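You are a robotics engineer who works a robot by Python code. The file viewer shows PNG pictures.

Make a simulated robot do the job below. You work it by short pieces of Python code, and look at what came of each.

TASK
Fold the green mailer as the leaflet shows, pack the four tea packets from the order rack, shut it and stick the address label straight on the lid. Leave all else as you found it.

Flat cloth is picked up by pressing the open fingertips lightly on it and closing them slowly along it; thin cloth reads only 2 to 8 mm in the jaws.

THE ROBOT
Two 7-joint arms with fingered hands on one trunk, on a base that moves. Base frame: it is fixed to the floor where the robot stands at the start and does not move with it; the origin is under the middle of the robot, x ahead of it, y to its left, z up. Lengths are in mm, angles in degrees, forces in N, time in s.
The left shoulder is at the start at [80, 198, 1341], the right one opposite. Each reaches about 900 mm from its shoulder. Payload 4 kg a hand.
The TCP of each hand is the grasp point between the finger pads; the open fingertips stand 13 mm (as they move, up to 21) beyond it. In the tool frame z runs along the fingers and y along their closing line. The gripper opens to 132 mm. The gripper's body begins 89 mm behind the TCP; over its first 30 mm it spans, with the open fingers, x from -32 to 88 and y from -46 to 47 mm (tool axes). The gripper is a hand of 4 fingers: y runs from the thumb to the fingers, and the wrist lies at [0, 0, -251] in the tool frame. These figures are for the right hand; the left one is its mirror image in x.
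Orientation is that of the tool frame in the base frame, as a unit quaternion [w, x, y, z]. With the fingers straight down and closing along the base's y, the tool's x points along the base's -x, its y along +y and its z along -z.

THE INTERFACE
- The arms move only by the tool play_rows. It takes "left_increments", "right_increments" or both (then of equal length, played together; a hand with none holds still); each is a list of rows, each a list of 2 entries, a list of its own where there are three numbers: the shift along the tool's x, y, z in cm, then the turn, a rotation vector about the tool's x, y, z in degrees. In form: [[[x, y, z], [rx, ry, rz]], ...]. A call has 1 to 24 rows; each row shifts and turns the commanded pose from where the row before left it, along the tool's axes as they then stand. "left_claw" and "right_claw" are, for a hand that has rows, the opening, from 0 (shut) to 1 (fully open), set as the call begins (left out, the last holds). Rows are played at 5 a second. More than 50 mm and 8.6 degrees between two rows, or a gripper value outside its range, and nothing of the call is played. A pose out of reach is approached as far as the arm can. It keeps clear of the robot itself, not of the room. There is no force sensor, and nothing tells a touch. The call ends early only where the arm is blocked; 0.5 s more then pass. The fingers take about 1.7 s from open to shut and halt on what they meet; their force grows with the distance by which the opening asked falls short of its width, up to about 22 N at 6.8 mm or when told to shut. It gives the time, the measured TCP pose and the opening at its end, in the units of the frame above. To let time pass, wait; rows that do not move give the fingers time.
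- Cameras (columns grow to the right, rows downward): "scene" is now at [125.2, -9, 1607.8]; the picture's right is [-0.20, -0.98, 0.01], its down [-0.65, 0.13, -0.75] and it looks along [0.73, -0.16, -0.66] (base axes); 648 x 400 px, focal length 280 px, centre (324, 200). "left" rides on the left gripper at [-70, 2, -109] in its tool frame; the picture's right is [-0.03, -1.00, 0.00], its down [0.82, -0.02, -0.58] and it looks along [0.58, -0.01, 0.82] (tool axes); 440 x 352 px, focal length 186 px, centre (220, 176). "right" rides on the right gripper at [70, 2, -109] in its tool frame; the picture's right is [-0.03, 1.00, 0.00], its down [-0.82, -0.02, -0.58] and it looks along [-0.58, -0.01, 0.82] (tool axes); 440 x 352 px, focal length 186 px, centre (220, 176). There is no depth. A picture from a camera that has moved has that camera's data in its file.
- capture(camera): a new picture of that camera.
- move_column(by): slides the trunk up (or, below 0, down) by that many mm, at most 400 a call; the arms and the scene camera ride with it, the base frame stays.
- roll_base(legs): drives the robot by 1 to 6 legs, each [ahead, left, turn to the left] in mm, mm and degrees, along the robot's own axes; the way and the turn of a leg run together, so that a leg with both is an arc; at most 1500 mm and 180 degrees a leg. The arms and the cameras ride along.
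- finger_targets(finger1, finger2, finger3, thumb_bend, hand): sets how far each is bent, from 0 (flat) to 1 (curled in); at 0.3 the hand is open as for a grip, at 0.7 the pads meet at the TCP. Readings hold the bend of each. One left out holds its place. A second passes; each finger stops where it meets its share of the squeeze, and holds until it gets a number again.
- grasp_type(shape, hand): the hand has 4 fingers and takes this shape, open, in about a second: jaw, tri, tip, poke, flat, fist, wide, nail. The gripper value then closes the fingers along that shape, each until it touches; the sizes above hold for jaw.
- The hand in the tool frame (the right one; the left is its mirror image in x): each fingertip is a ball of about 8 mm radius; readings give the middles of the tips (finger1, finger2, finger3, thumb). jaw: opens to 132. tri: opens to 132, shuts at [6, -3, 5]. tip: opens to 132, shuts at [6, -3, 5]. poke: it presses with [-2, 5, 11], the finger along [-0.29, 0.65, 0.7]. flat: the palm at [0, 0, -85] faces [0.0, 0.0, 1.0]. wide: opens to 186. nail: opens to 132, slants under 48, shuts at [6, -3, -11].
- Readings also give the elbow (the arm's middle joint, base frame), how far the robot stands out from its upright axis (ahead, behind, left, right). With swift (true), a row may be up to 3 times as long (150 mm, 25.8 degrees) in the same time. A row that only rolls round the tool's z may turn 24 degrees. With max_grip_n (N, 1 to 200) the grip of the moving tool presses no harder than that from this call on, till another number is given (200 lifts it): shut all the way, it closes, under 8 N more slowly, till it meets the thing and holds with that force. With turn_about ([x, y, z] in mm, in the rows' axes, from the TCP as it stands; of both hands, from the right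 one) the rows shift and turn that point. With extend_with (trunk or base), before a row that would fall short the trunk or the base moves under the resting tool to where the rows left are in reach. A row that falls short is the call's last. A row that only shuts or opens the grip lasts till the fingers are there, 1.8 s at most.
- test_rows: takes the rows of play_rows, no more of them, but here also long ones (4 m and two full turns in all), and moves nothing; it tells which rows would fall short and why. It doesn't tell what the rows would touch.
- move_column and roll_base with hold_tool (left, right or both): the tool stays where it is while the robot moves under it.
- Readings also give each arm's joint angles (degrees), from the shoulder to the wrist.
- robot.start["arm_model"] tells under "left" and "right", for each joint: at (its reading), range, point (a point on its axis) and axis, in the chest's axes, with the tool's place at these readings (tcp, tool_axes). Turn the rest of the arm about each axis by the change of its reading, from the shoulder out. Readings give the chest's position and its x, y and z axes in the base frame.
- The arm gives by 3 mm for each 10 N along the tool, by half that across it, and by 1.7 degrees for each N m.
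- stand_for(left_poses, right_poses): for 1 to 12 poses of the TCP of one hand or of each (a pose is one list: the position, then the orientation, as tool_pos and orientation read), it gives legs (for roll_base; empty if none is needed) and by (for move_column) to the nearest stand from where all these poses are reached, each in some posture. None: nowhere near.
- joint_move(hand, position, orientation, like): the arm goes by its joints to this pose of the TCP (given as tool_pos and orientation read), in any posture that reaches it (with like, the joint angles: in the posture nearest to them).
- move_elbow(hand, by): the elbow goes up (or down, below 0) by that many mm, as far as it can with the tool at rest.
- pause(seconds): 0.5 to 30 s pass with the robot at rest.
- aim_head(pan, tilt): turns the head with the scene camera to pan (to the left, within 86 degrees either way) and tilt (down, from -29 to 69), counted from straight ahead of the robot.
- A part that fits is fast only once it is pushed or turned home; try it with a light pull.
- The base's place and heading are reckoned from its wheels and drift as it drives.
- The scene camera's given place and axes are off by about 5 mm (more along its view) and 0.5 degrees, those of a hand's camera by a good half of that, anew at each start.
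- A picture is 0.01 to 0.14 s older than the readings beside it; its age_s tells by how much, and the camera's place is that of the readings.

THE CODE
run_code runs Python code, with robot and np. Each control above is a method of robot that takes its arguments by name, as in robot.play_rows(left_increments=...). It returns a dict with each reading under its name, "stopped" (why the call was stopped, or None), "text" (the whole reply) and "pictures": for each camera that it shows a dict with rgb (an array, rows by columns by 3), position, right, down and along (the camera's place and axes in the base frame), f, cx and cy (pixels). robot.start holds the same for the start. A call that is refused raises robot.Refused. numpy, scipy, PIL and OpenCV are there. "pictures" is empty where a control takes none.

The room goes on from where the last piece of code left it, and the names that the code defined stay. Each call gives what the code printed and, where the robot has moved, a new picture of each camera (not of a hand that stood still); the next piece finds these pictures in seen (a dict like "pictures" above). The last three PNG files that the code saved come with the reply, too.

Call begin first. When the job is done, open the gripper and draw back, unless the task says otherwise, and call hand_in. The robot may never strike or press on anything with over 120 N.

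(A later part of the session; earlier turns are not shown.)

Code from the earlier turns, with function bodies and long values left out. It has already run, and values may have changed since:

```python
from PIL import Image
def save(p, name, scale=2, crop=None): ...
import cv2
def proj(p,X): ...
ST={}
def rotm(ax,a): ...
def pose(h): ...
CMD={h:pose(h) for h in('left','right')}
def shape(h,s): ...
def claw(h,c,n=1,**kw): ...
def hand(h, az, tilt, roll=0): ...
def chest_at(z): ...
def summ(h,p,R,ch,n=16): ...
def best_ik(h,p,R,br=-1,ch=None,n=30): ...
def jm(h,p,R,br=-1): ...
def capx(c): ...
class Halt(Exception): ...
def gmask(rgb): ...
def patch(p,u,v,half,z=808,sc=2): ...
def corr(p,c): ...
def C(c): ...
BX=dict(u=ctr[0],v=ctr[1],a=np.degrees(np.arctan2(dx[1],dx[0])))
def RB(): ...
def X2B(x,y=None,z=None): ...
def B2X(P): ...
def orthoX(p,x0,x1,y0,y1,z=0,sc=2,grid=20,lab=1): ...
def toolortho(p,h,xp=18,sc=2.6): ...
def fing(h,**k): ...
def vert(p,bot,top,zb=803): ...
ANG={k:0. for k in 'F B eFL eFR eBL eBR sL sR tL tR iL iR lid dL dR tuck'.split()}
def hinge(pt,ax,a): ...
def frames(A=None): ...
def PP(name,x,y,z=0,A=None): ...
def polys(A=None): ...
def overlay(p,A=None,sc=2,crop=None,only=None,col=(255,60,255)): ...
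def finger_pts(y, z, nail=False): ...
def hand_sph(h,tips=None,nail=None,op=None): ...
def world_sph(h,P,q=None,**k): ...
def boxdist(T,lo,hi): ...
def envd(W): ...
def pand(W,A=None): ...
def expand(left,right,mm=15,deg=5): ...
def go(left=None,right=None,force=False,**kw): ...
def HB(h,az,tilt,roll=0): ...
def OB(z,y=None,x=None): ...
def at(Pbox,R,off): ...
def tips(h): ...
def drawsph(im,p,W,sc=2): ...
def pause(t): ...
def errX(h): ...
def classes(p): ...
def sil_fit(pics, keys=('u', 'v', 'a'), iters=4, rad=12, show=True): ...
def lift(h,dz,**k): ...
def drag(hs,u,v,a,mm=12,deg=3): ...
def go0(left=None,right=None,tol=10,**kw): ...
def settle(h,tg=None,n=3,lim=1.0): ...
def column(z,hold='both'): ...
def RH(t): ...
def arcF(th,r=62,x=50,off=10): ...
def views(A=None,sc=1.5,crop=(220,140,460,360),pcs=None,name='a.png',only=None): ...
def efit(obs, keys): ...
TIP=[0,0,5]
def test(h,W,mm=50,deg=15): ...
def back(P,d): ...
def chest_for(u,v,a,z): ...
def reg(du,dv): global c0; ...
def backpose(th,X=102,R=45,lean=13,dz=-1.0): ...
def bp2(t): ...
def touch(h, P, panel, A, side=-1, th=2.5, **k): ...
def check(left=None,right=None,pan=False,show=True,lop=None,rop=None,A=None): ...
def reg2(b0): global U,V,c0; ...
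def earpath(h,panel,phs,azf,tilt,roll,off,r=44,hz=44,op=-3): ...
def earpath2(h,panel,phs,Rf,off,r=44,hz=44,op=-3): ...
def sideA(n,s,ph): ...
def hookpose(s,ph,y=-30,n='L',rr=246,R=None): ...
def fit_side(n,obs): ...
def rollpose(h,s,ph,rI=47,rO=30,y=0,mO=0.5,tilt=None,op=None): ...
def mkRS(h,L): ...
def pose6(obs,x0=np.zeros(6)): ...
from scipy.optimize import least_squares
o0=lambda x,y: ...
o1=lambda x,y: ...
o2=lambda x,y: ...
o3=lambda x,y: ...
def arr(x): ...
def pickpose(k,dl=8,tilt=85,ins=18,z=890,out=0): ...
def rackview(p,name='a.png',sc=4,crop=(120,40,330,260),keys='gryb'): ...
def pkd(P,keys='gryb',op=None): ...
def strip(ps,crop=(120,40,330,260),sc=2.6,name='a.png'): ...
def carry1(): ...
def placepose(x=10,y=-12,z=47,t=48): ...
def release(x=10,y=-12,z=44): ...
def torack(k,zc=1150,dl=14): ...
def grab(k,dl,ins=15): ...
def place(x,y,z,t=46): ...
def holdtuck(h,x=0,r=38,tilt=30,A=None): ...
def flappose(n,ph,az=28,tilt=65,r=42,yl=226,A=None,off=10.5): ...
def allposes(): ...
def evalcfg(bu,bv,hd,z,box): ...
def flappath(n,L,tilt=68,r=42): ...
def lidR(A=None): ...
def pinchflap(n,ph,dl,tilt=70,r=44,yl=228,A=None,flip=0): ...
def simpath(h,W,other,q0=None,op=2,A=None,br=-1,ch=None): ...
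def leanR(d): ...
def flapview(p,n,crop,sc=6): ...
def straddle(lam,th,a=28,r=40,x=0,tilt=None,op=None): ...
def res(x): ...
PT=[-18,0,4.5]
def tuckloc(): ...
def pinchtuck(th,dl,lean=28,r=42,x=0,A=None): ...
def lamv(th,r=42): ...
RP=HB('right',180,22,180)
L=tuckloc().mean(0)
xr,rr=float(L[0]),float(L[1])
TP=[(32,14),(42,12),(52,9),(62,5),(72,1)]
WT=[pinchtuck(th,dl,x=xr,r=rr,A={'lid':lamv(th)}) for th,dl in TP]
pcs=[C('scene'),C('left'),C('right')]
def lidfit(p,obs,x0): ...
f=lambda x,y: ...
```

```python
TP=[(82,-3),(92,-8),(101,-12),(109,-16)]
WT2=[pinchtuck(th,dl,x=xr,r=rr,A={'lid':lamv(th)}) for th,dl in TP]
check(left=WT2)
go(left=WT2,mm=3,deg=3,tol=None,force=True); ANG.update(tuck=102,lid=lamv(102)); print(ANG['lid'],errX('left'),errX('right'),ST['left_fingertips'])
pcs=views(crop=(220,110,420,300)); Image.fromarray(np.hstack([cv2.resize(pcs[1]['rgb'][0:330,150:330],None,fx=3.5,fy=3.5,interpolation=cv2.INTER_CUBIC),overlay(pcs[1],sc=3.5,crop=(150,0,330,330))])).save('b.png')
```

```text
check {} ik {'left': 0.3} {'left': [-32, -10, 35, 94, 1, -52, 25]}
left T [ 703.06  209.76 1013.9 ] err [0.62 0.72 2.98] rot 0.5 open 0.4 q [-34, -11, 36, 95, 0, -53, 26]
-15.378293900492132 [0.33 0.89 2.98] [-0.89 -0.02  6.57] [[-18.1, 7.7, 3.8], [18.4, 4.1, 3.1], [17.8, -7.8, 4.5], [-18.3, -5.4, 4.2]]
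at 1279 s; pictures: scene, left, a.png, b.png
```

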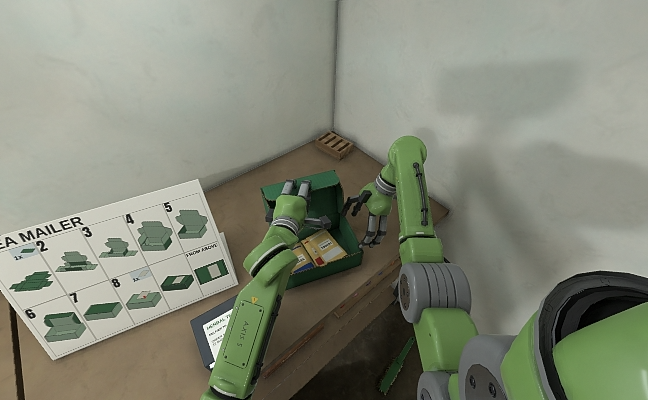

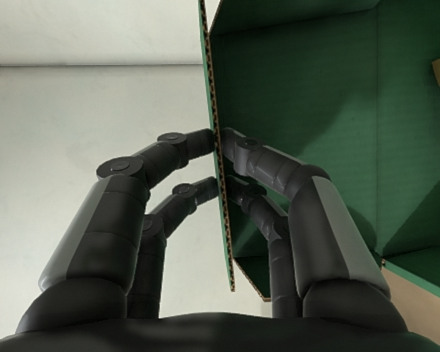

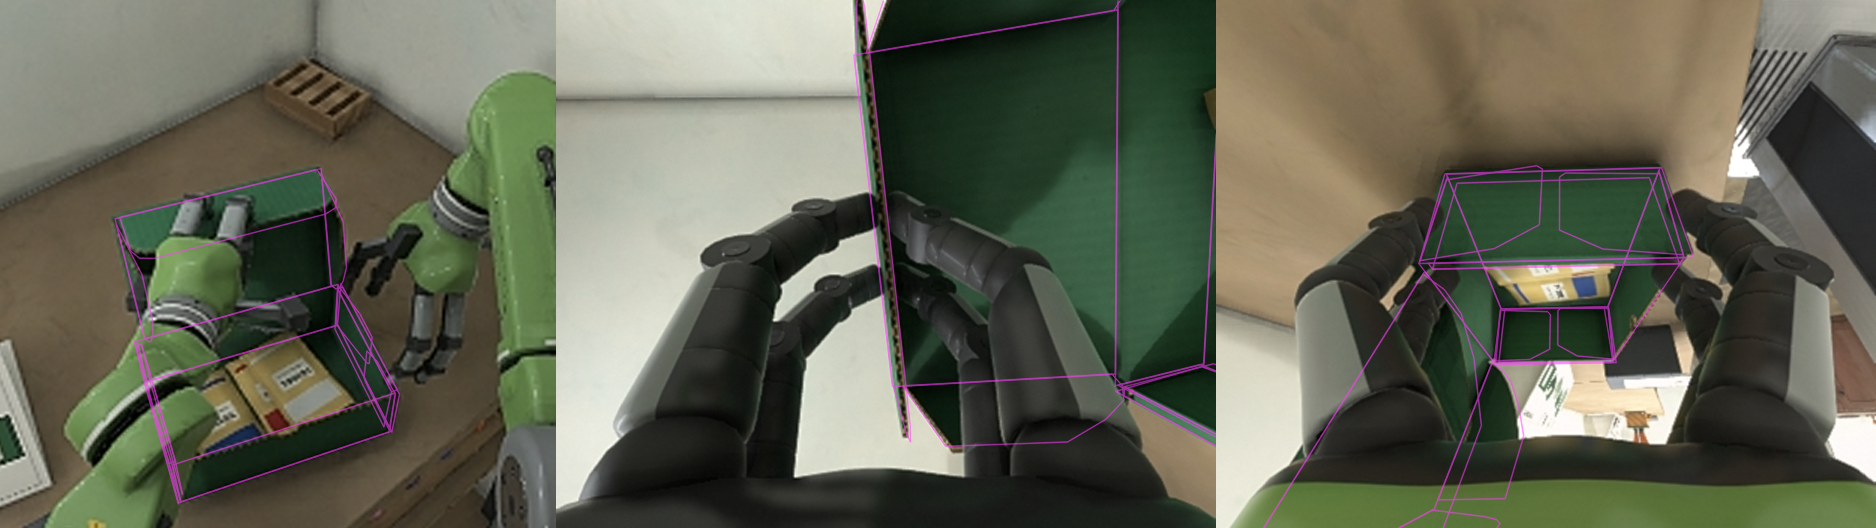

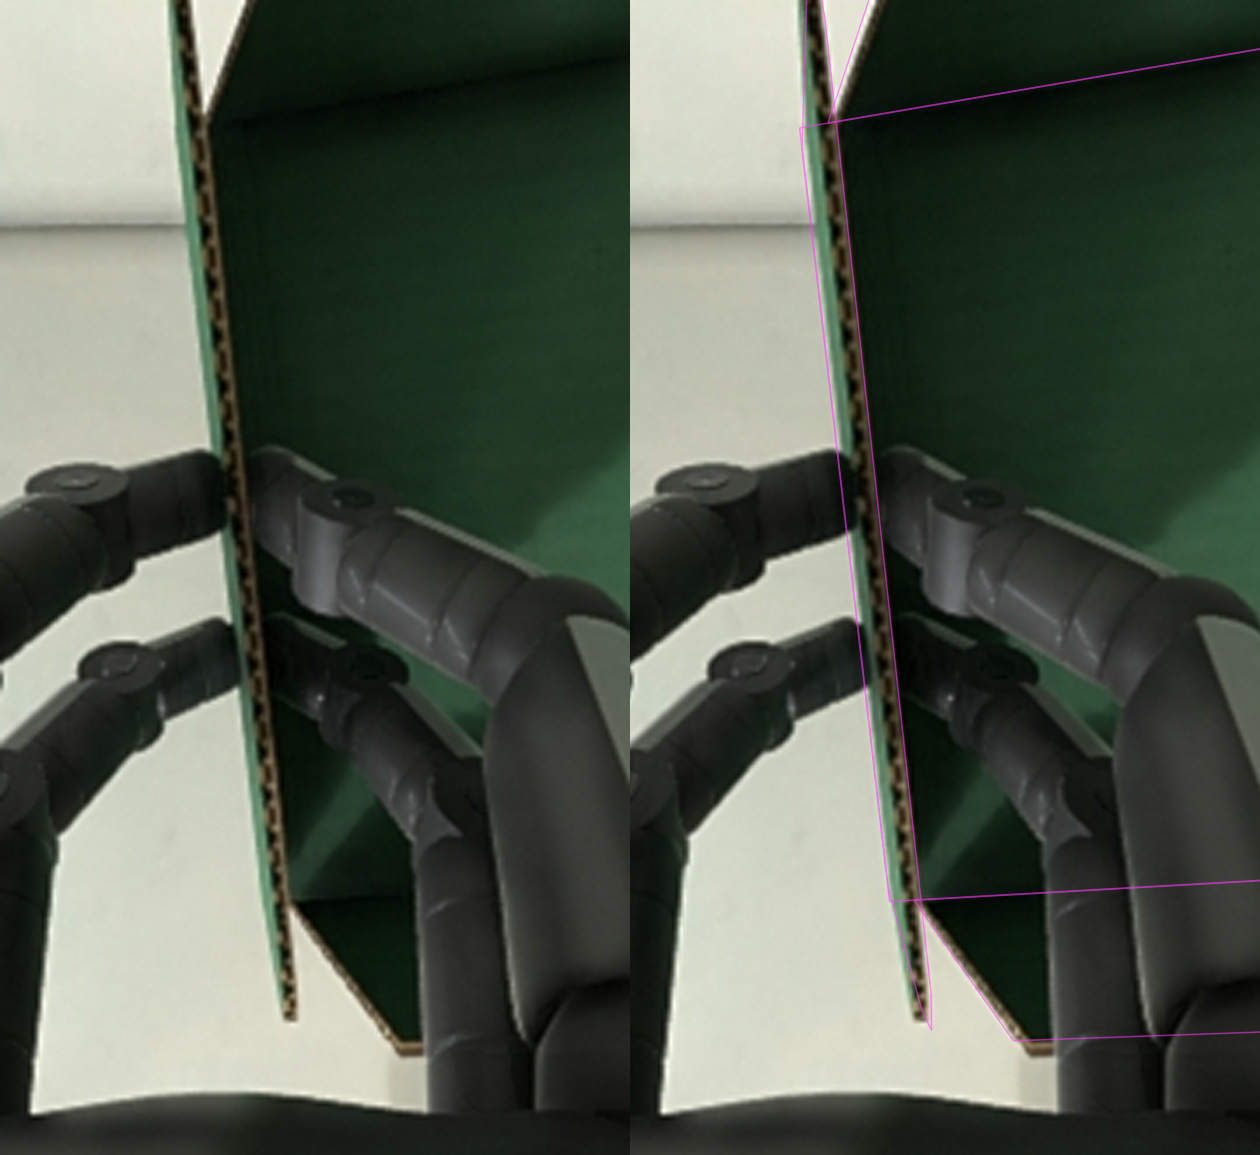

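```python
go(left=[WT2[2],WT2[1],WT2[0],pinchtuck(70,-2,x=xr,r=rr,A={'lid':-8})],mm=4,deg=3,tol=None,force=True)
claw('left',0.4,5); pause(0.5)
go(left=back(CMD['left'],75),mm=10,tol=None,force=True); ANG.update(tuck=58,lid=-4)
pcs=[C('scene'),C('left'),C('right')]; sil_fit(pcs,('u','v','a','lid','tuck'),rad=6,iters=4); views(pcs=pcs,crop=(220,110,420,300))
```

```text
left T [ 698.62  199.05 1038.  ] err [0.03 0.34 0.37] rot 0.6 open 0.3 q [-32, -8, 48, 91, 18, -81, 42]
left T [ 646.92  157.69 1070.9 ] err [ 0.56 -0.42 -2.09] rot 0.5 open 53.2 q [-33, -19, 55, 103, 22, -92, 46]
fit {'u': 686.9, 'v': 138.5, 'a': -20.2, 'lid': -1.8, 'tuck': 58.0} n 496 med 0.96
at 1287 s; pictures: scene, left, a.png
```

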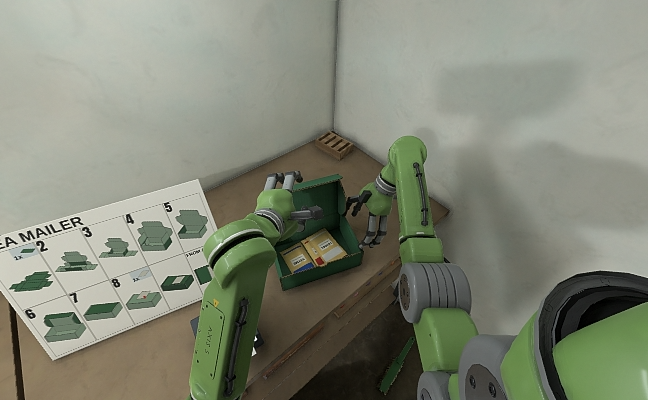

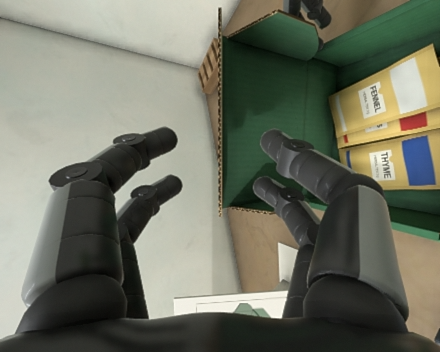

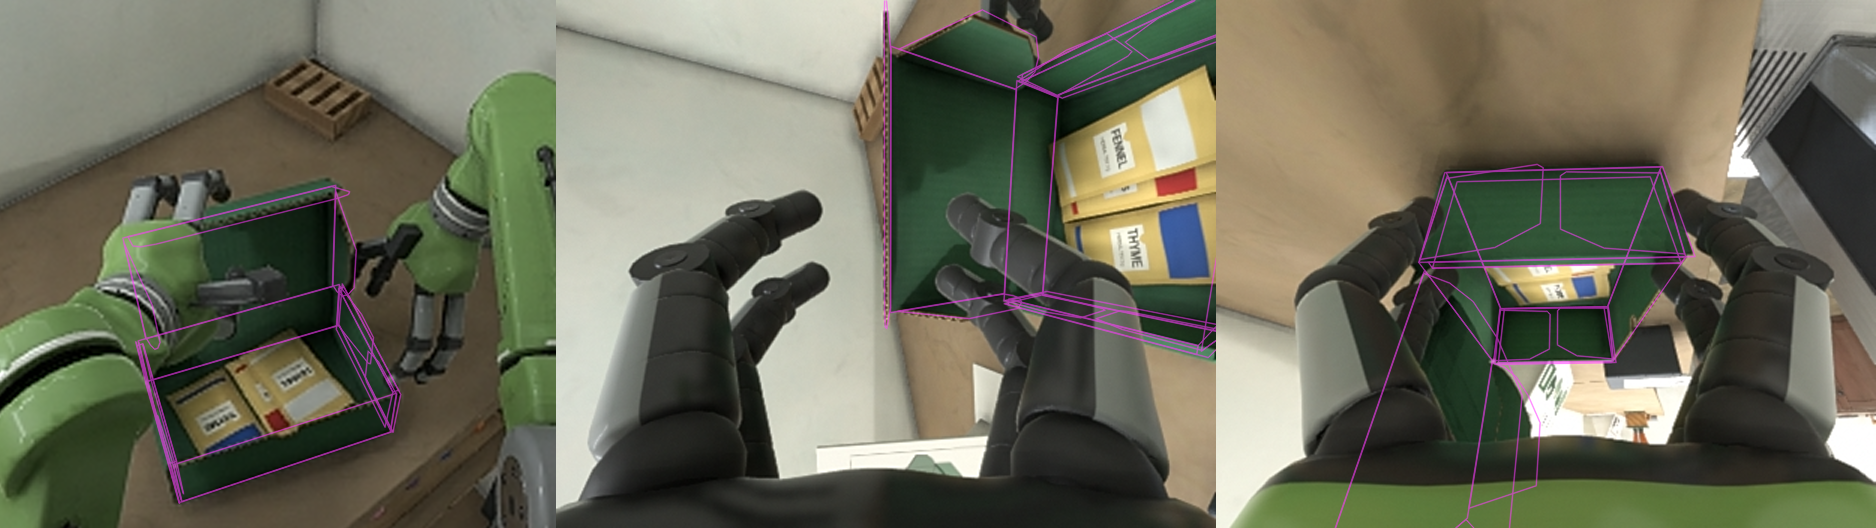

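```python
ANG.update(tuck=61,lid=-5); XS=30
SP=[(-5,61,dict(tilt=2,op=100)),(8,61,dict(tilt=2,op=100)),(20,61,dict(tilt=2,op=100)),(32,61,dict(tilt=1,op=100)),(42,61,dict(tilt=0,op=100)),(50,61,dict(tilt=-3,op=100))]
WS=[straddle(l,t,x=XS,**k)[0] for l,t,k in SP]
P0=(WS[0][0]+RB()@[0,8,0],WS[0][1]); Pa=(P0[0]+RB()@[0,0,85],P0[1])
W=[(X2B(-20,10,305),HB('left',70,25,65)),Pa,P0]
check(left=W,pan=True,lop=100); check(left=W+WS,lop=100); test('left',W+WS)
for (l,t,k),P in zip(SP,WS): print(l,{k_:v for k_,v in pand(world_sph('left',P,op=100),{'lid':l,'tuck':t}).items() if v[0]<20})
```

```text
check {'l.lid': 6, 'l.tuck': 6} ik {'left': 0.2} {'left': [-34, 49, 38, 22, 50, -137, 89]}
check {'hands': 32} ik {'left': 0.3} {'left': [-39, 24, 68, 19, 63, -148, 105]}
every row is in reach
-5 {'lid': (-1.1, 3), 'tuck': (-1.1, 3)}
8 {'lid': (2.0, 0), 'tuck': (5.6, 3)}
20 {'lid': (2.0, 0), 'tuck': (10.2, 2)}
32 {'lid': (2.1, 0), 'tuck': (15.2, 2)}
42 {'lid': (2.1, 9), 'tuck': (15.8, 18)}
50 {'lid': (2.2, 9)}
at 1287 s; pictures: scene
```

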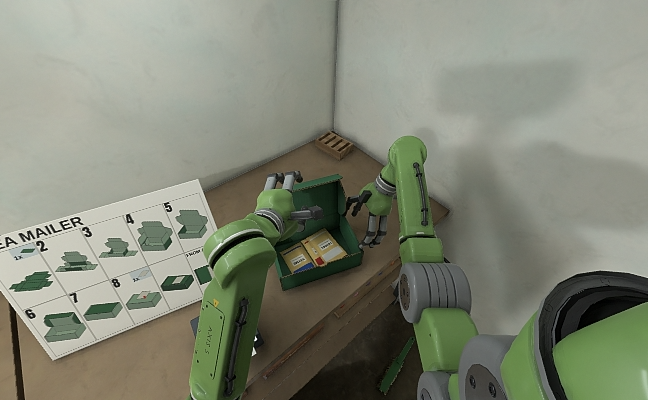

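```python
go(left=W,lc=100/132,deg=6,force=True); settle('left')
go(left=WS[:4],mm=5,tol=None,force=True); ANG.update(lid=32)
print(errX('left'),errX('right'),ST['left_fingertips'])
pcs=views(crop=(220,110,420,300)); save(pcs[2],'b.png',3,(60,80,380,300))
```

```text
left T [732.37 175.56 989.2 ] err [0.43 1.5  0.37] rot 0.4 open 98.4 q [-35, 47, 42, 20, 49, -136, 90]
left T [704.22 100.06 981.5 ] err [-0.52  0.08 -0.7 ] rot 0.6 open 100.7 q [-40, 27, 67, 18, 56, -144, 101]
[-0.51 -0.1  -0.7 ] [-0.62  0.4   6.37] [[-18.0, 57.6, 4.8], [18.0, 58.5, 5.9], [18.3, -58.0, 5.3], [-18.7, -57.5, 4.9]]
at 1297 s; pictures: scene, left, a.png, b.png
```

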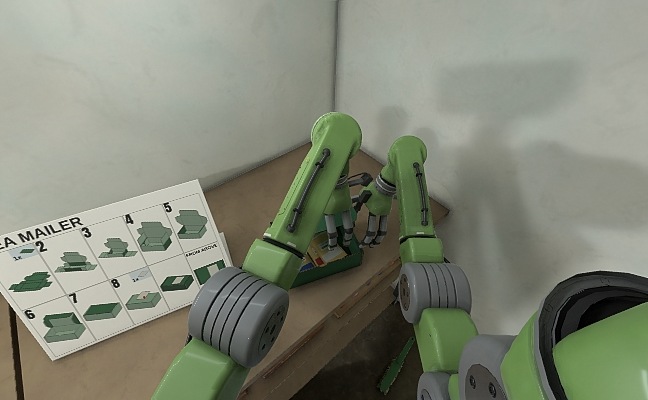

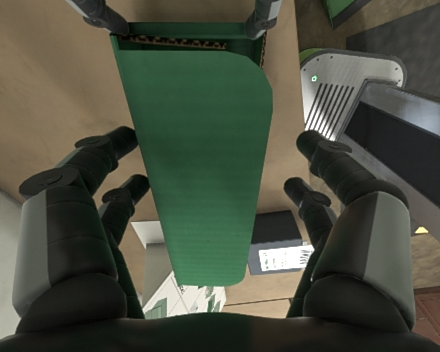

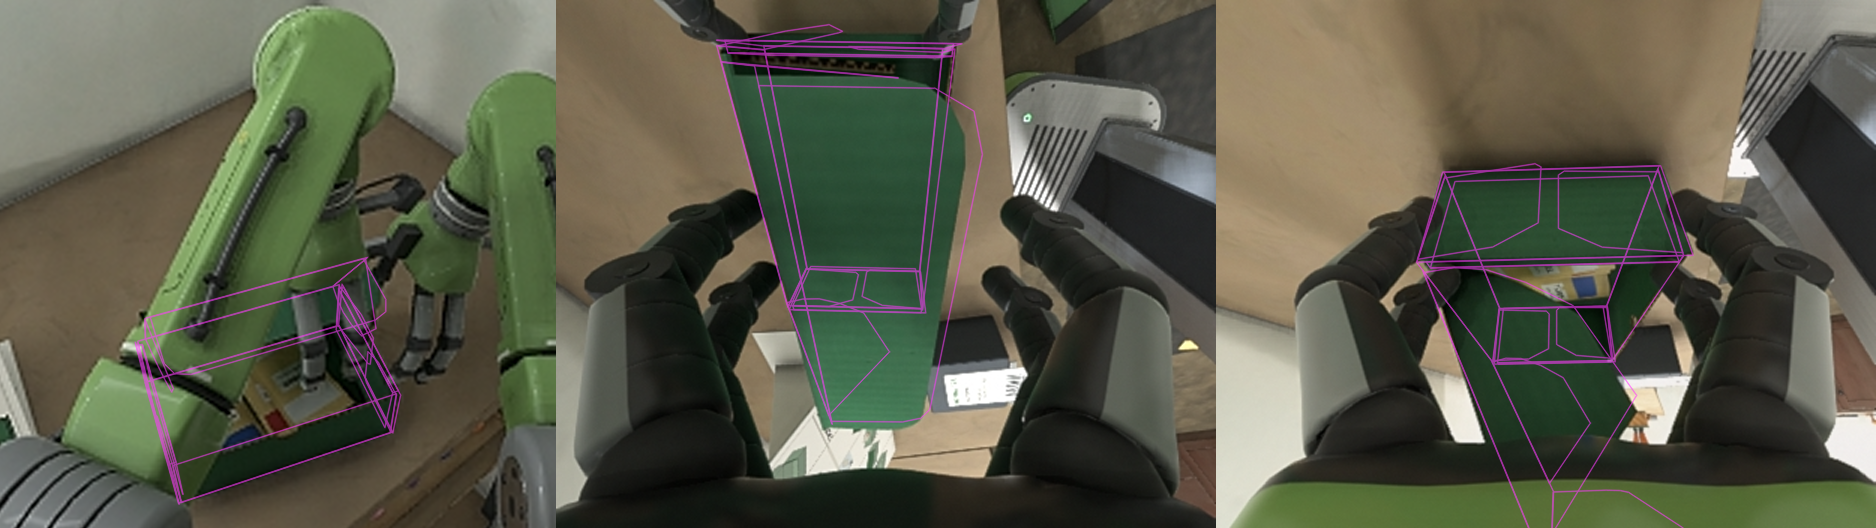

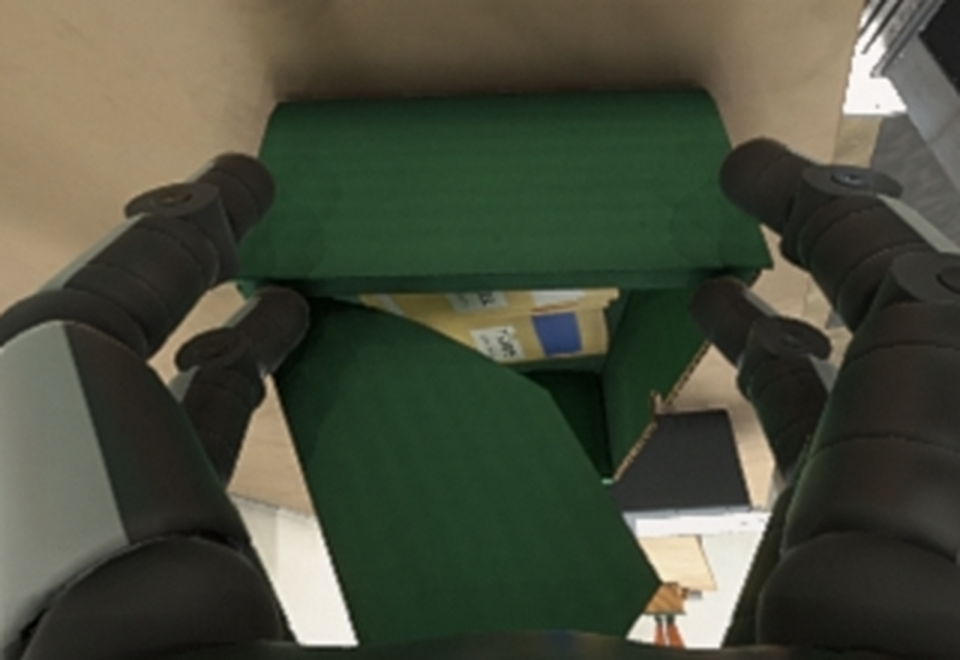

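```python
go(left=WS[4:],mm=4,tol=None,force=True); ANG.update(lid=48)
print(errX('left'),errX('right'),ST['left_fingertips'],np.round(tips('left'),1))
pcs=views(crop=(220,110,420,300)); Image.fromarray(np.hstack([overlay(pcs[2],sc=2.5,crop=(90,80,350,300),only=['lid','dR','tuck','F']),overlay(pcs[1],sc=550/330,crop=(60,0,380,330),only=['lid','tuck','F'])[:550]])).save('b.png')
```

```text
left T [693.05  73.29 964.6 ] err [-1.73  0.42 -2.1 ] rot 0.6 open 99.9 q [-41, 22, 72, 15, 59, -145, 104]
[-1.77 -0.2  -2.1 ] [-0.59  0.27  6.47] [[-18.0, 57.6, 4.8], [18.9, 57.2, 4.7], [18.3, -58.0, 5.3], [-18.7, -57.5, 4.9]] [[  46.4   -1.8  152.1]
 [   9.5   -2.1  152.5]
 [   9.7 -117.2  157. ]
 [  46.7 -116.8  157.2]]
at 1299 s; pictures: scene, left, a.png, b.png
```

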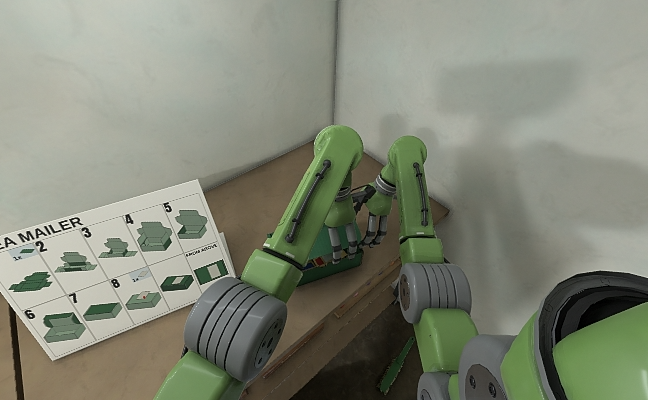

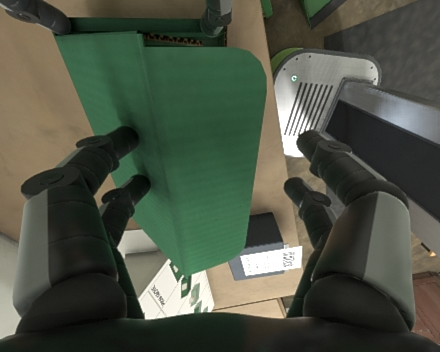

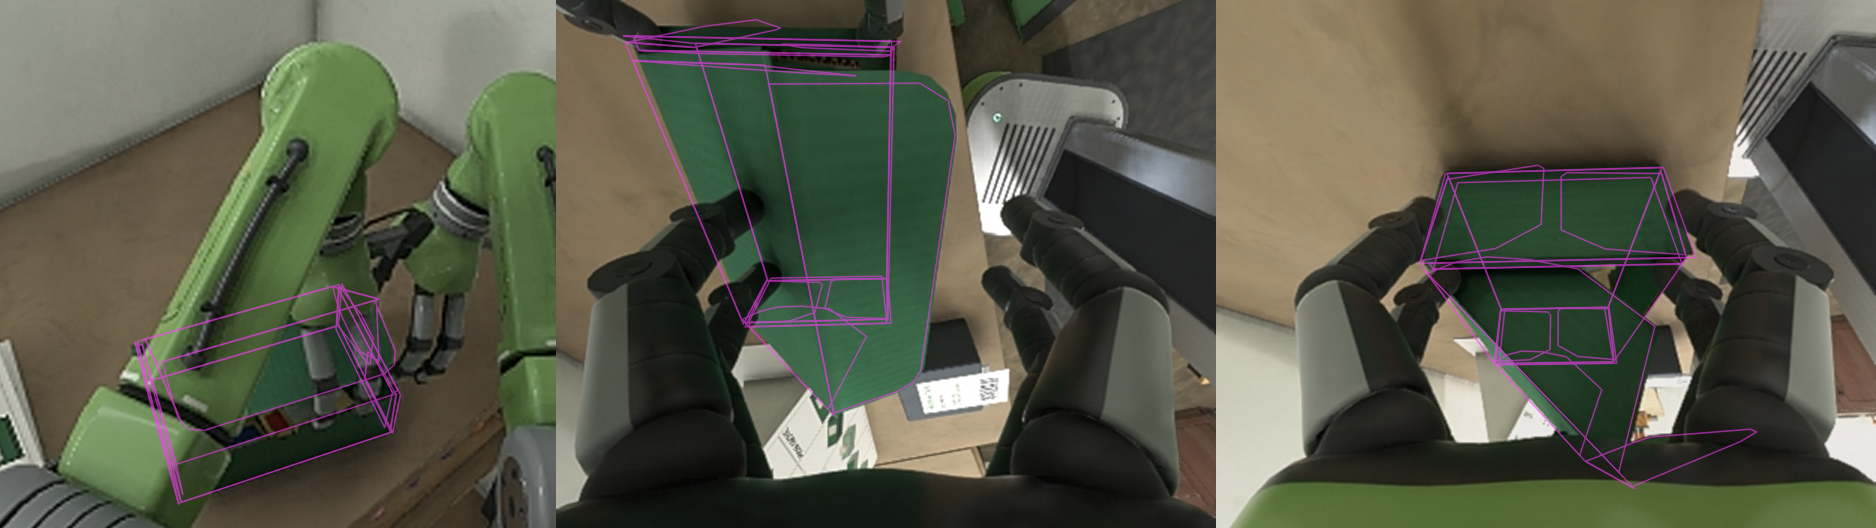

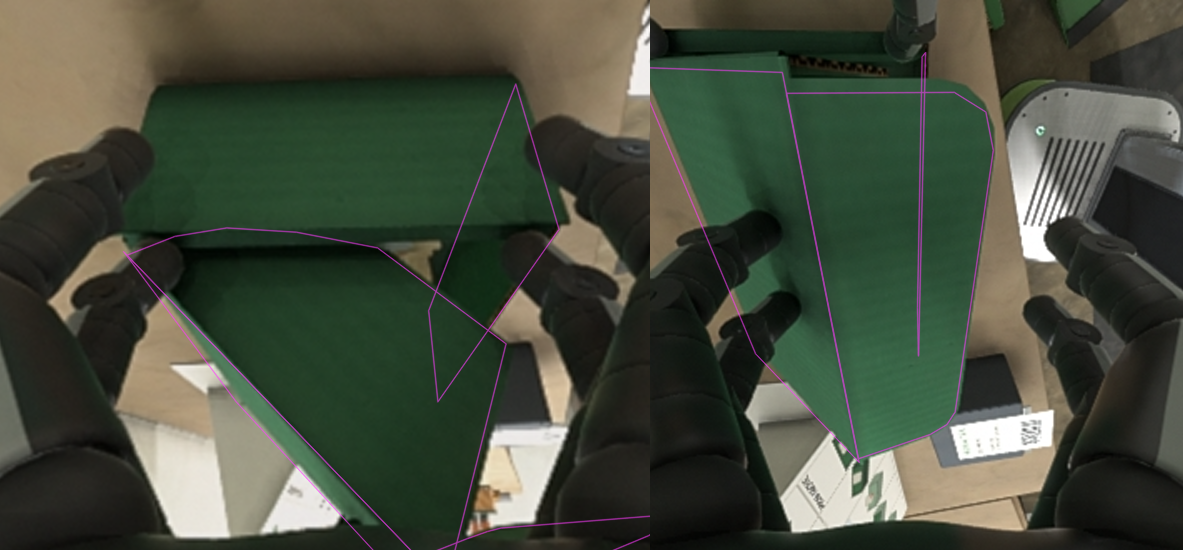

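```python
def stepS(l,t,**k):
    P,op,tl=straddle(l,t,x=XS,**k); go(left=P,lc=op/132,mm=4,deg=3,tol=None,force=True,quiet=True)
    print(l,t,round(op),round(tl),ST['left_opening'],np.round(errX('left'),1),np.round(errX('right'),1)); ANG.update(lid=l,tuck=t)
for op,tl in((88,-5),(76,-7),(66,-8)): stepS(50,61,tilt=tl,op=op)
stepS(50,63); stepS(52,73); stepS(54,84)
def look2(name='b.png'):
    pcs=views(crop=(220,110,420,300)); Image.fromarray(np.hstack([overlay(pcs[2],sc=2.5,crop=(90,80,350,300),only=['lid','tuck','F','sR']),overlay(pcs[1],sc=550/330,crop=(60,0,380,330),only=['lid','tuck','F'])[:550]])).save(name); return pcs
pcs=look2()
```

```text
50 61 88 -5 89.7 [-1.5 -1.4 -0.9] [-0.3  1.4  7. ]
50 61 76 -7 75.4 [-4.  -1.8  0.9] [-0.3  1.1  7. ]
50 61 66 -8 66.3 [-1.3 -0.9 -0.4] [-0.3  1.3  6.9]
50 63 54 -5 51.8 [ 0.1 -0.5 -1.2] [-0.3  1.5  6.9]
52 73 53 3 52.2 [-1.3 -2.9  0.2] [-0.3  1.   7. ]
54 84 50 11 41.3 [-1.1 -2.6  0.2] [-0.3  1.1  6.7]
at 1306 s; pictures: scene, left, a.png, b.png
```

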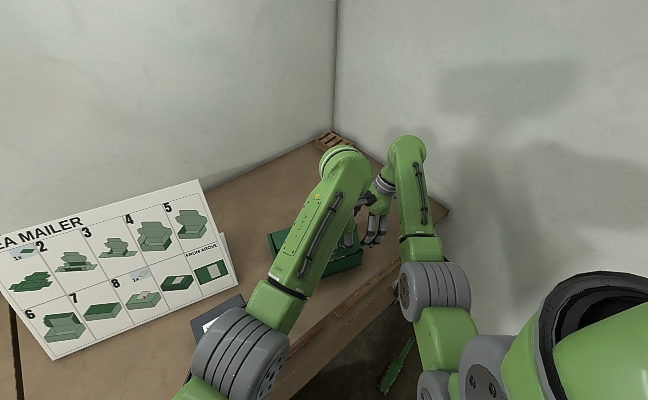

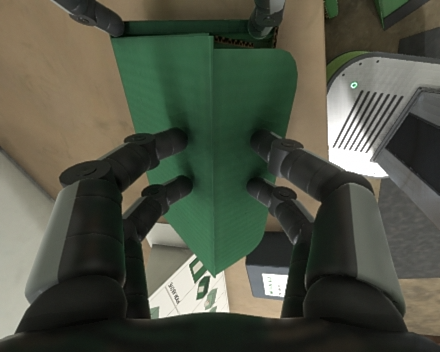

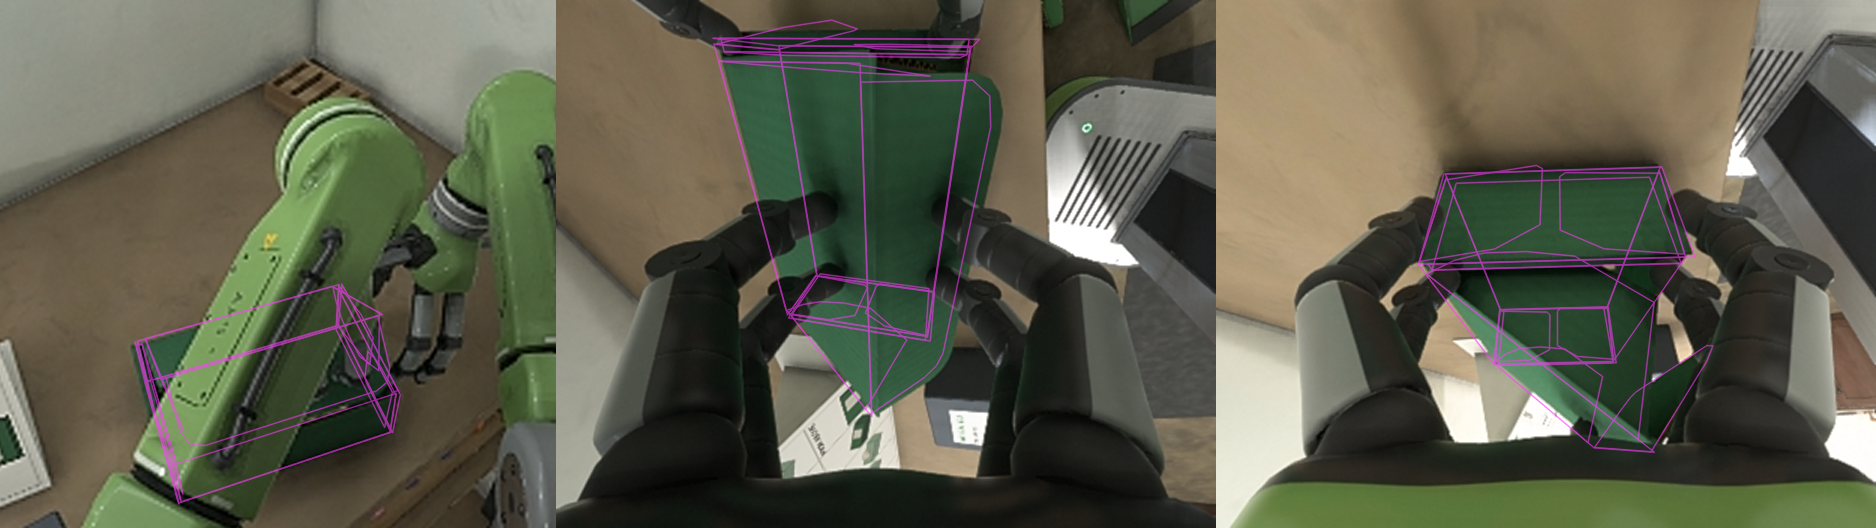

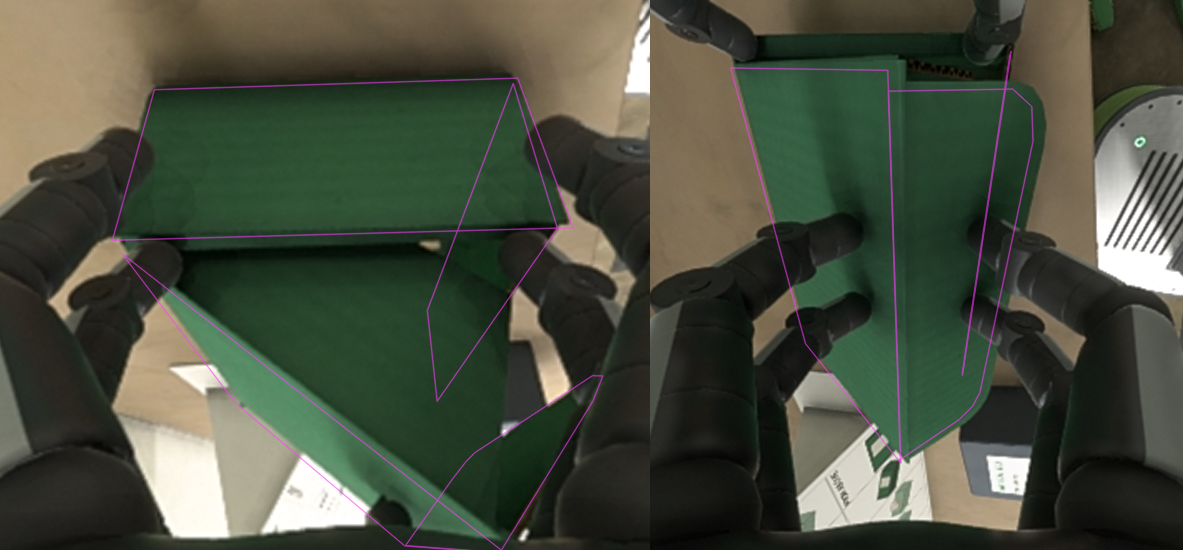

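```python
import inspect
print(BX, ANG)
print(pose('left'), pose('right'))
pcs=look2()
```

```text
{'u': 686.9149962250752, 'v': 138.48804521268073, 'a': -20.16279698471954} {'F': 92, 'B': 88, 'eFL': 89, 'eFR': 89, 'eBL': 88, 'eBR': 80, 'sL': 90, 'sR': 90, 'tL': 90.0, 'tR': 90.0, 'iL': 90.0, 'iR': 90.0, 'lid': 54, 'dL': 98, 'dR': 94, 'tuck': 84}
(array([777. , -52.2, 952. ]), array([[-0.53,  0.83,  0.16],
       [ 0.85,  0.52,  0.11],
       [ 0.  ,  0.19, -0.98]])) (array([ 867.6, -113.7,  882.1]), array([[ 0.49, -0.85, -0.21],
       [-0.78, -0.53,  0.32],
       [-0.38,  0.  , -0.92]]))
at 1306 s; pictures: a.png, b.png
```

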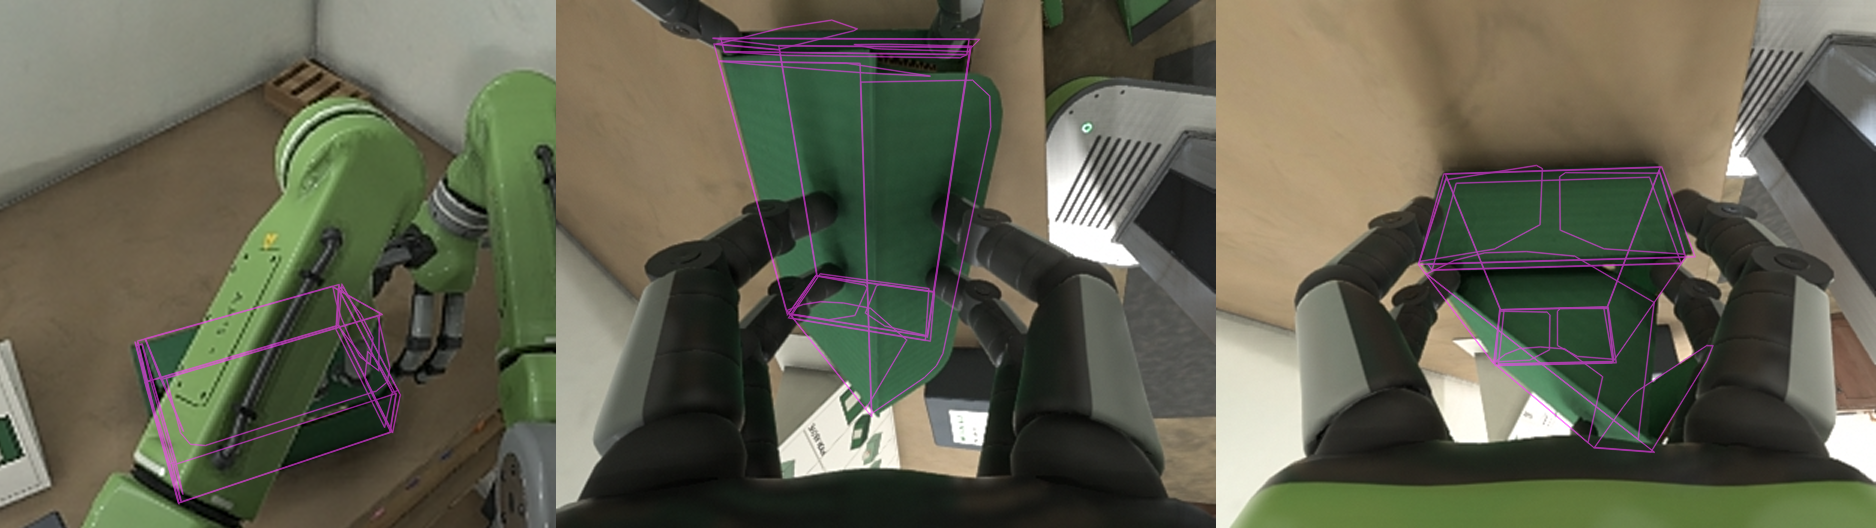

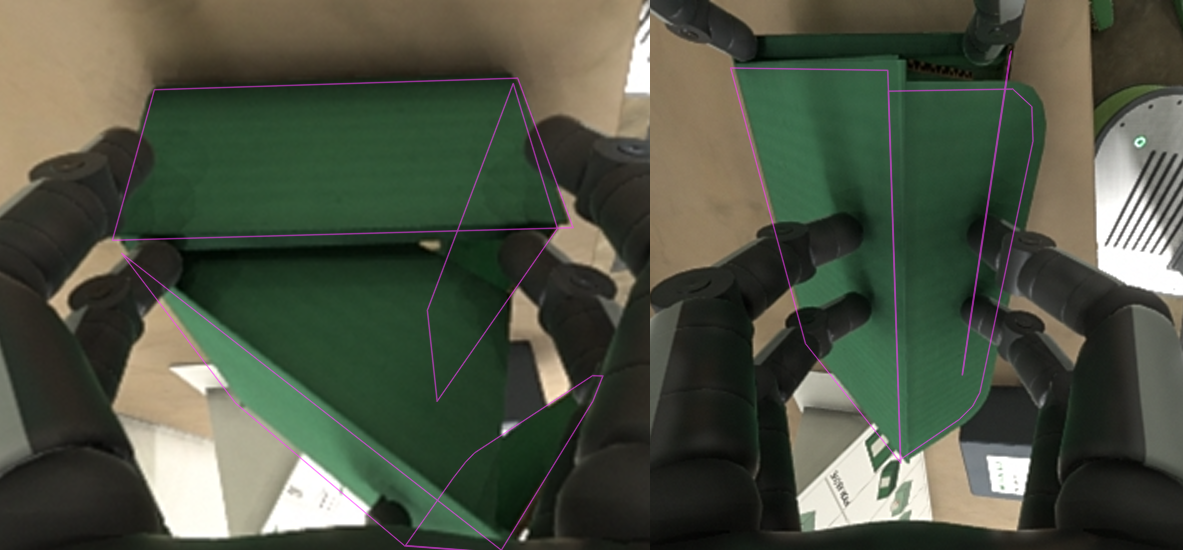

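```python
stepS(55,92); stepS(56,99); pcs=look2()
for l,t in ((56,95),(56,99),(58,103),(60,107),(66,107)):
    print(l,t,np.round(PP('tuck',0,283+66,0,{'lid':l,'tuck':t})),straddle(l,t)[1:])
```

```text
55 92 48 17 49.1 [-1.1 -2.  -0.5] [-0.3  1.   6.9]
56 99 46 22 40.9 [-0.9 -2.9  0. ] [-0.4  1.   6.9]
56 95 [  0. -73.  97.] (np.float64(47.05686913143555), np.float64(19.69647674201074))
56 99 [  0. -69.  94.] (np.float64(45.81940108403826), np.float64(22.12879549627962))
58 103 [  0. -65.  88.] (np.float64(44.511442582631815), np.float64(26.57960578478231))
60 107 [  0. -61.  81.] (np.float64(43.13483064246121), np.float64(31.05123420749549))
66 107 [  0. -62.  67.] (np.float64(43.13483064246127), np.float64(37.05123420749554))
at 1308 s; pictures: scene, left, a.png, b.png
```

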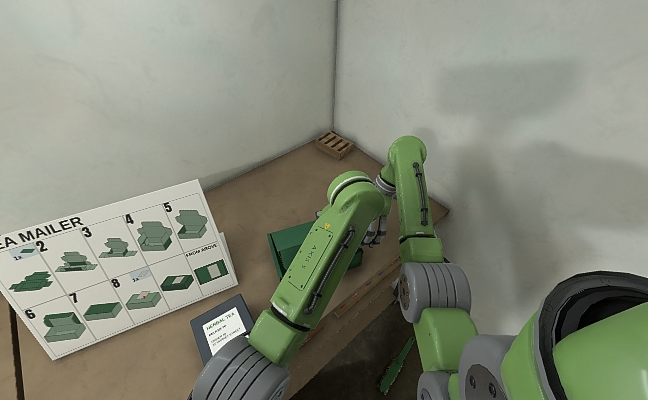

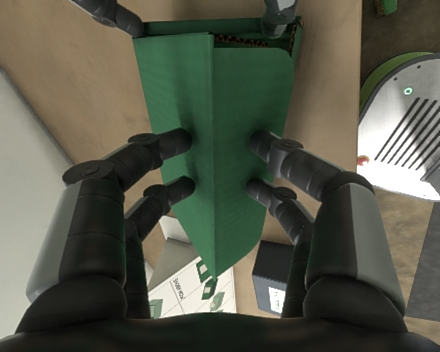

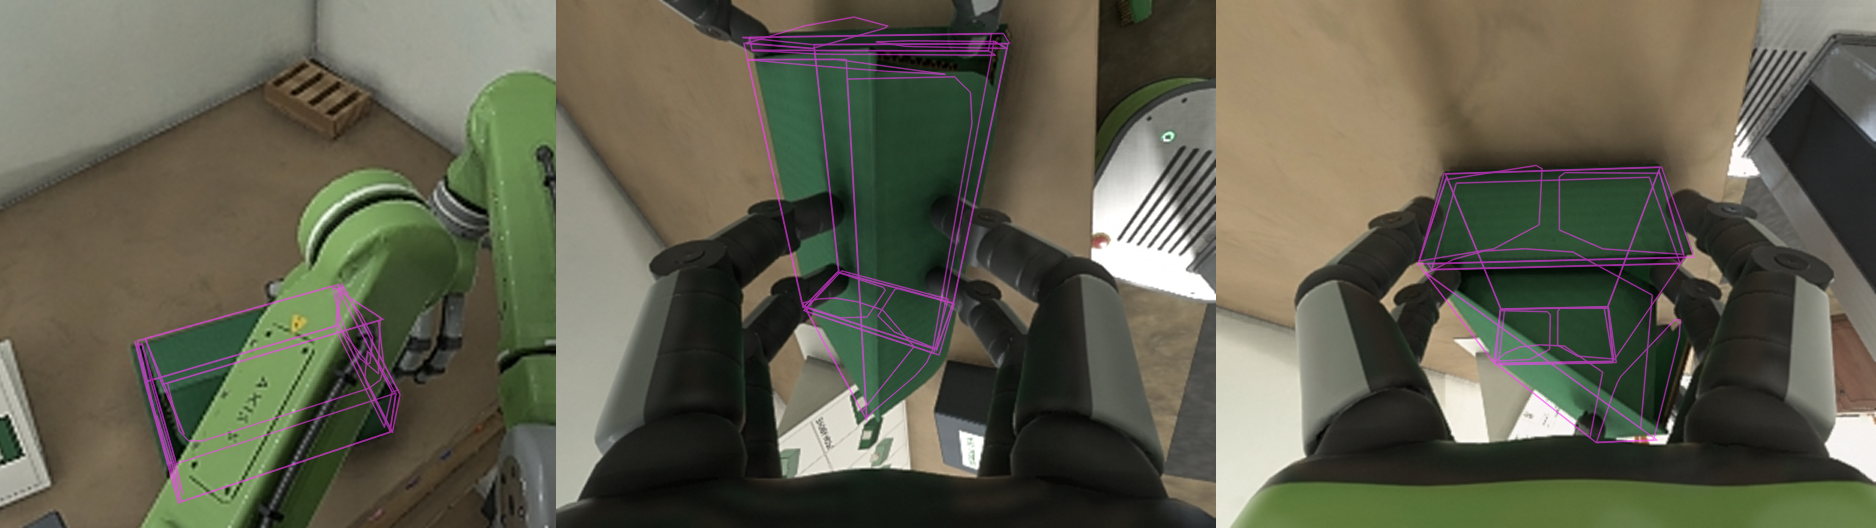

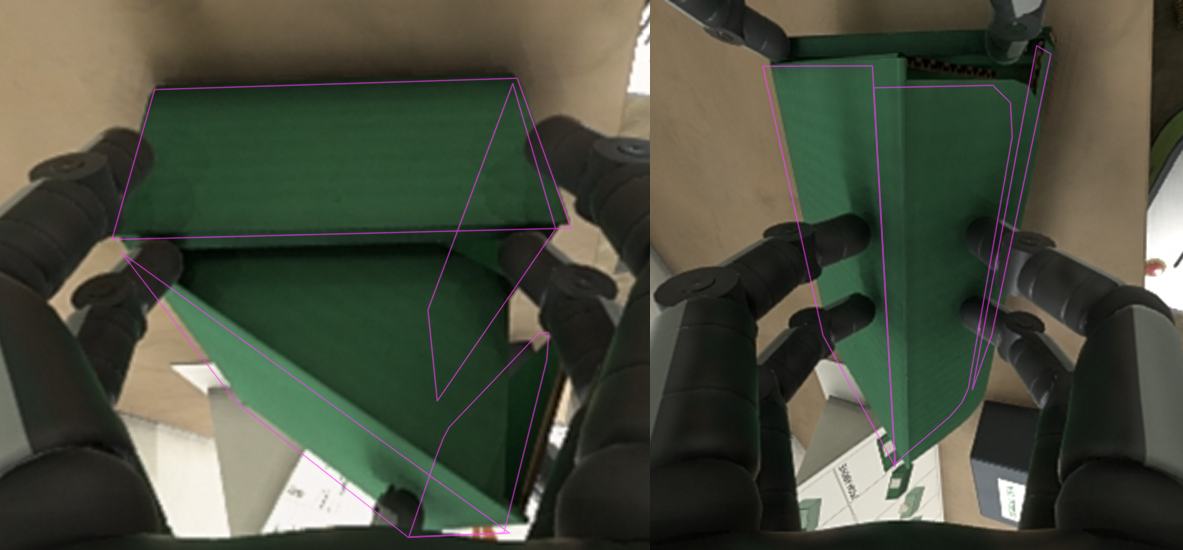

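```python
def sideview(p,X=100,Y0=-110,Y1=100,Z0=40,Z1=190,sc=5,gam=0.6):
    Ys=np.arange(Y0,Y1,1/sc); Zs=np.arange(Z1,Z0,-1/sc)
    YY,ZZ=np.meshgrid(Ys,Zs)
    o=np.array(X2B([0,0,0]),float); ex=np.array(X2B([1,0,0]))-o; ey=np.array(X2B([0,1,0]))-o; ez=np.array(X2B([0,0,1]))-o
    Pw=o+X*ex+YY[...,None]*ey+ZZ[...,None]*ez-np.array(p['position'])
    d=Pw@np.array(p['along']); uu=p['cx']+p['f']*(Pw@np.array(p['right']))/d; vv=p['cy']+p['f']*(Pw@np.array(p['down']))/d
    im=cv2.remap(p['rgb'],uu.astype(np.float32),vv.astype(np.float32),cv2.INTER_CUBIC)
    im=(255*(im/255.)**gam).astype(np.uint8).copy()
    for y in range(int(np.ceil(Y0/20)*20),Y1,20):
        x=int((y-Y0)*sc); cv2.line(im,(x,0),(x,8),(255,0,255),1); cv2.putText(im,str(y),(x-10,22),0,0.4,(255,0,255),1)
        for z in range(int(np.ceil(Z0/20)*20),Z1,20): cv2.circle(im,(x,int((Z1-z)*sc)),1,(255,0,255),-1)
    for z in range(int(np.ceil(Z0/20)*20),Z1,20): cv2.putText(im,str(z),(2,int((Z1-z)*sc)+4),0,0.4,(255,0,255),1)
    return im
Image.fromarray(sideview(pcs[2],X=99)).save('c.png')
save(pcs[1],'d.png',4,(120,0,340,300))
```

```text
at 1308 s; pictures: c.png, d.png
```

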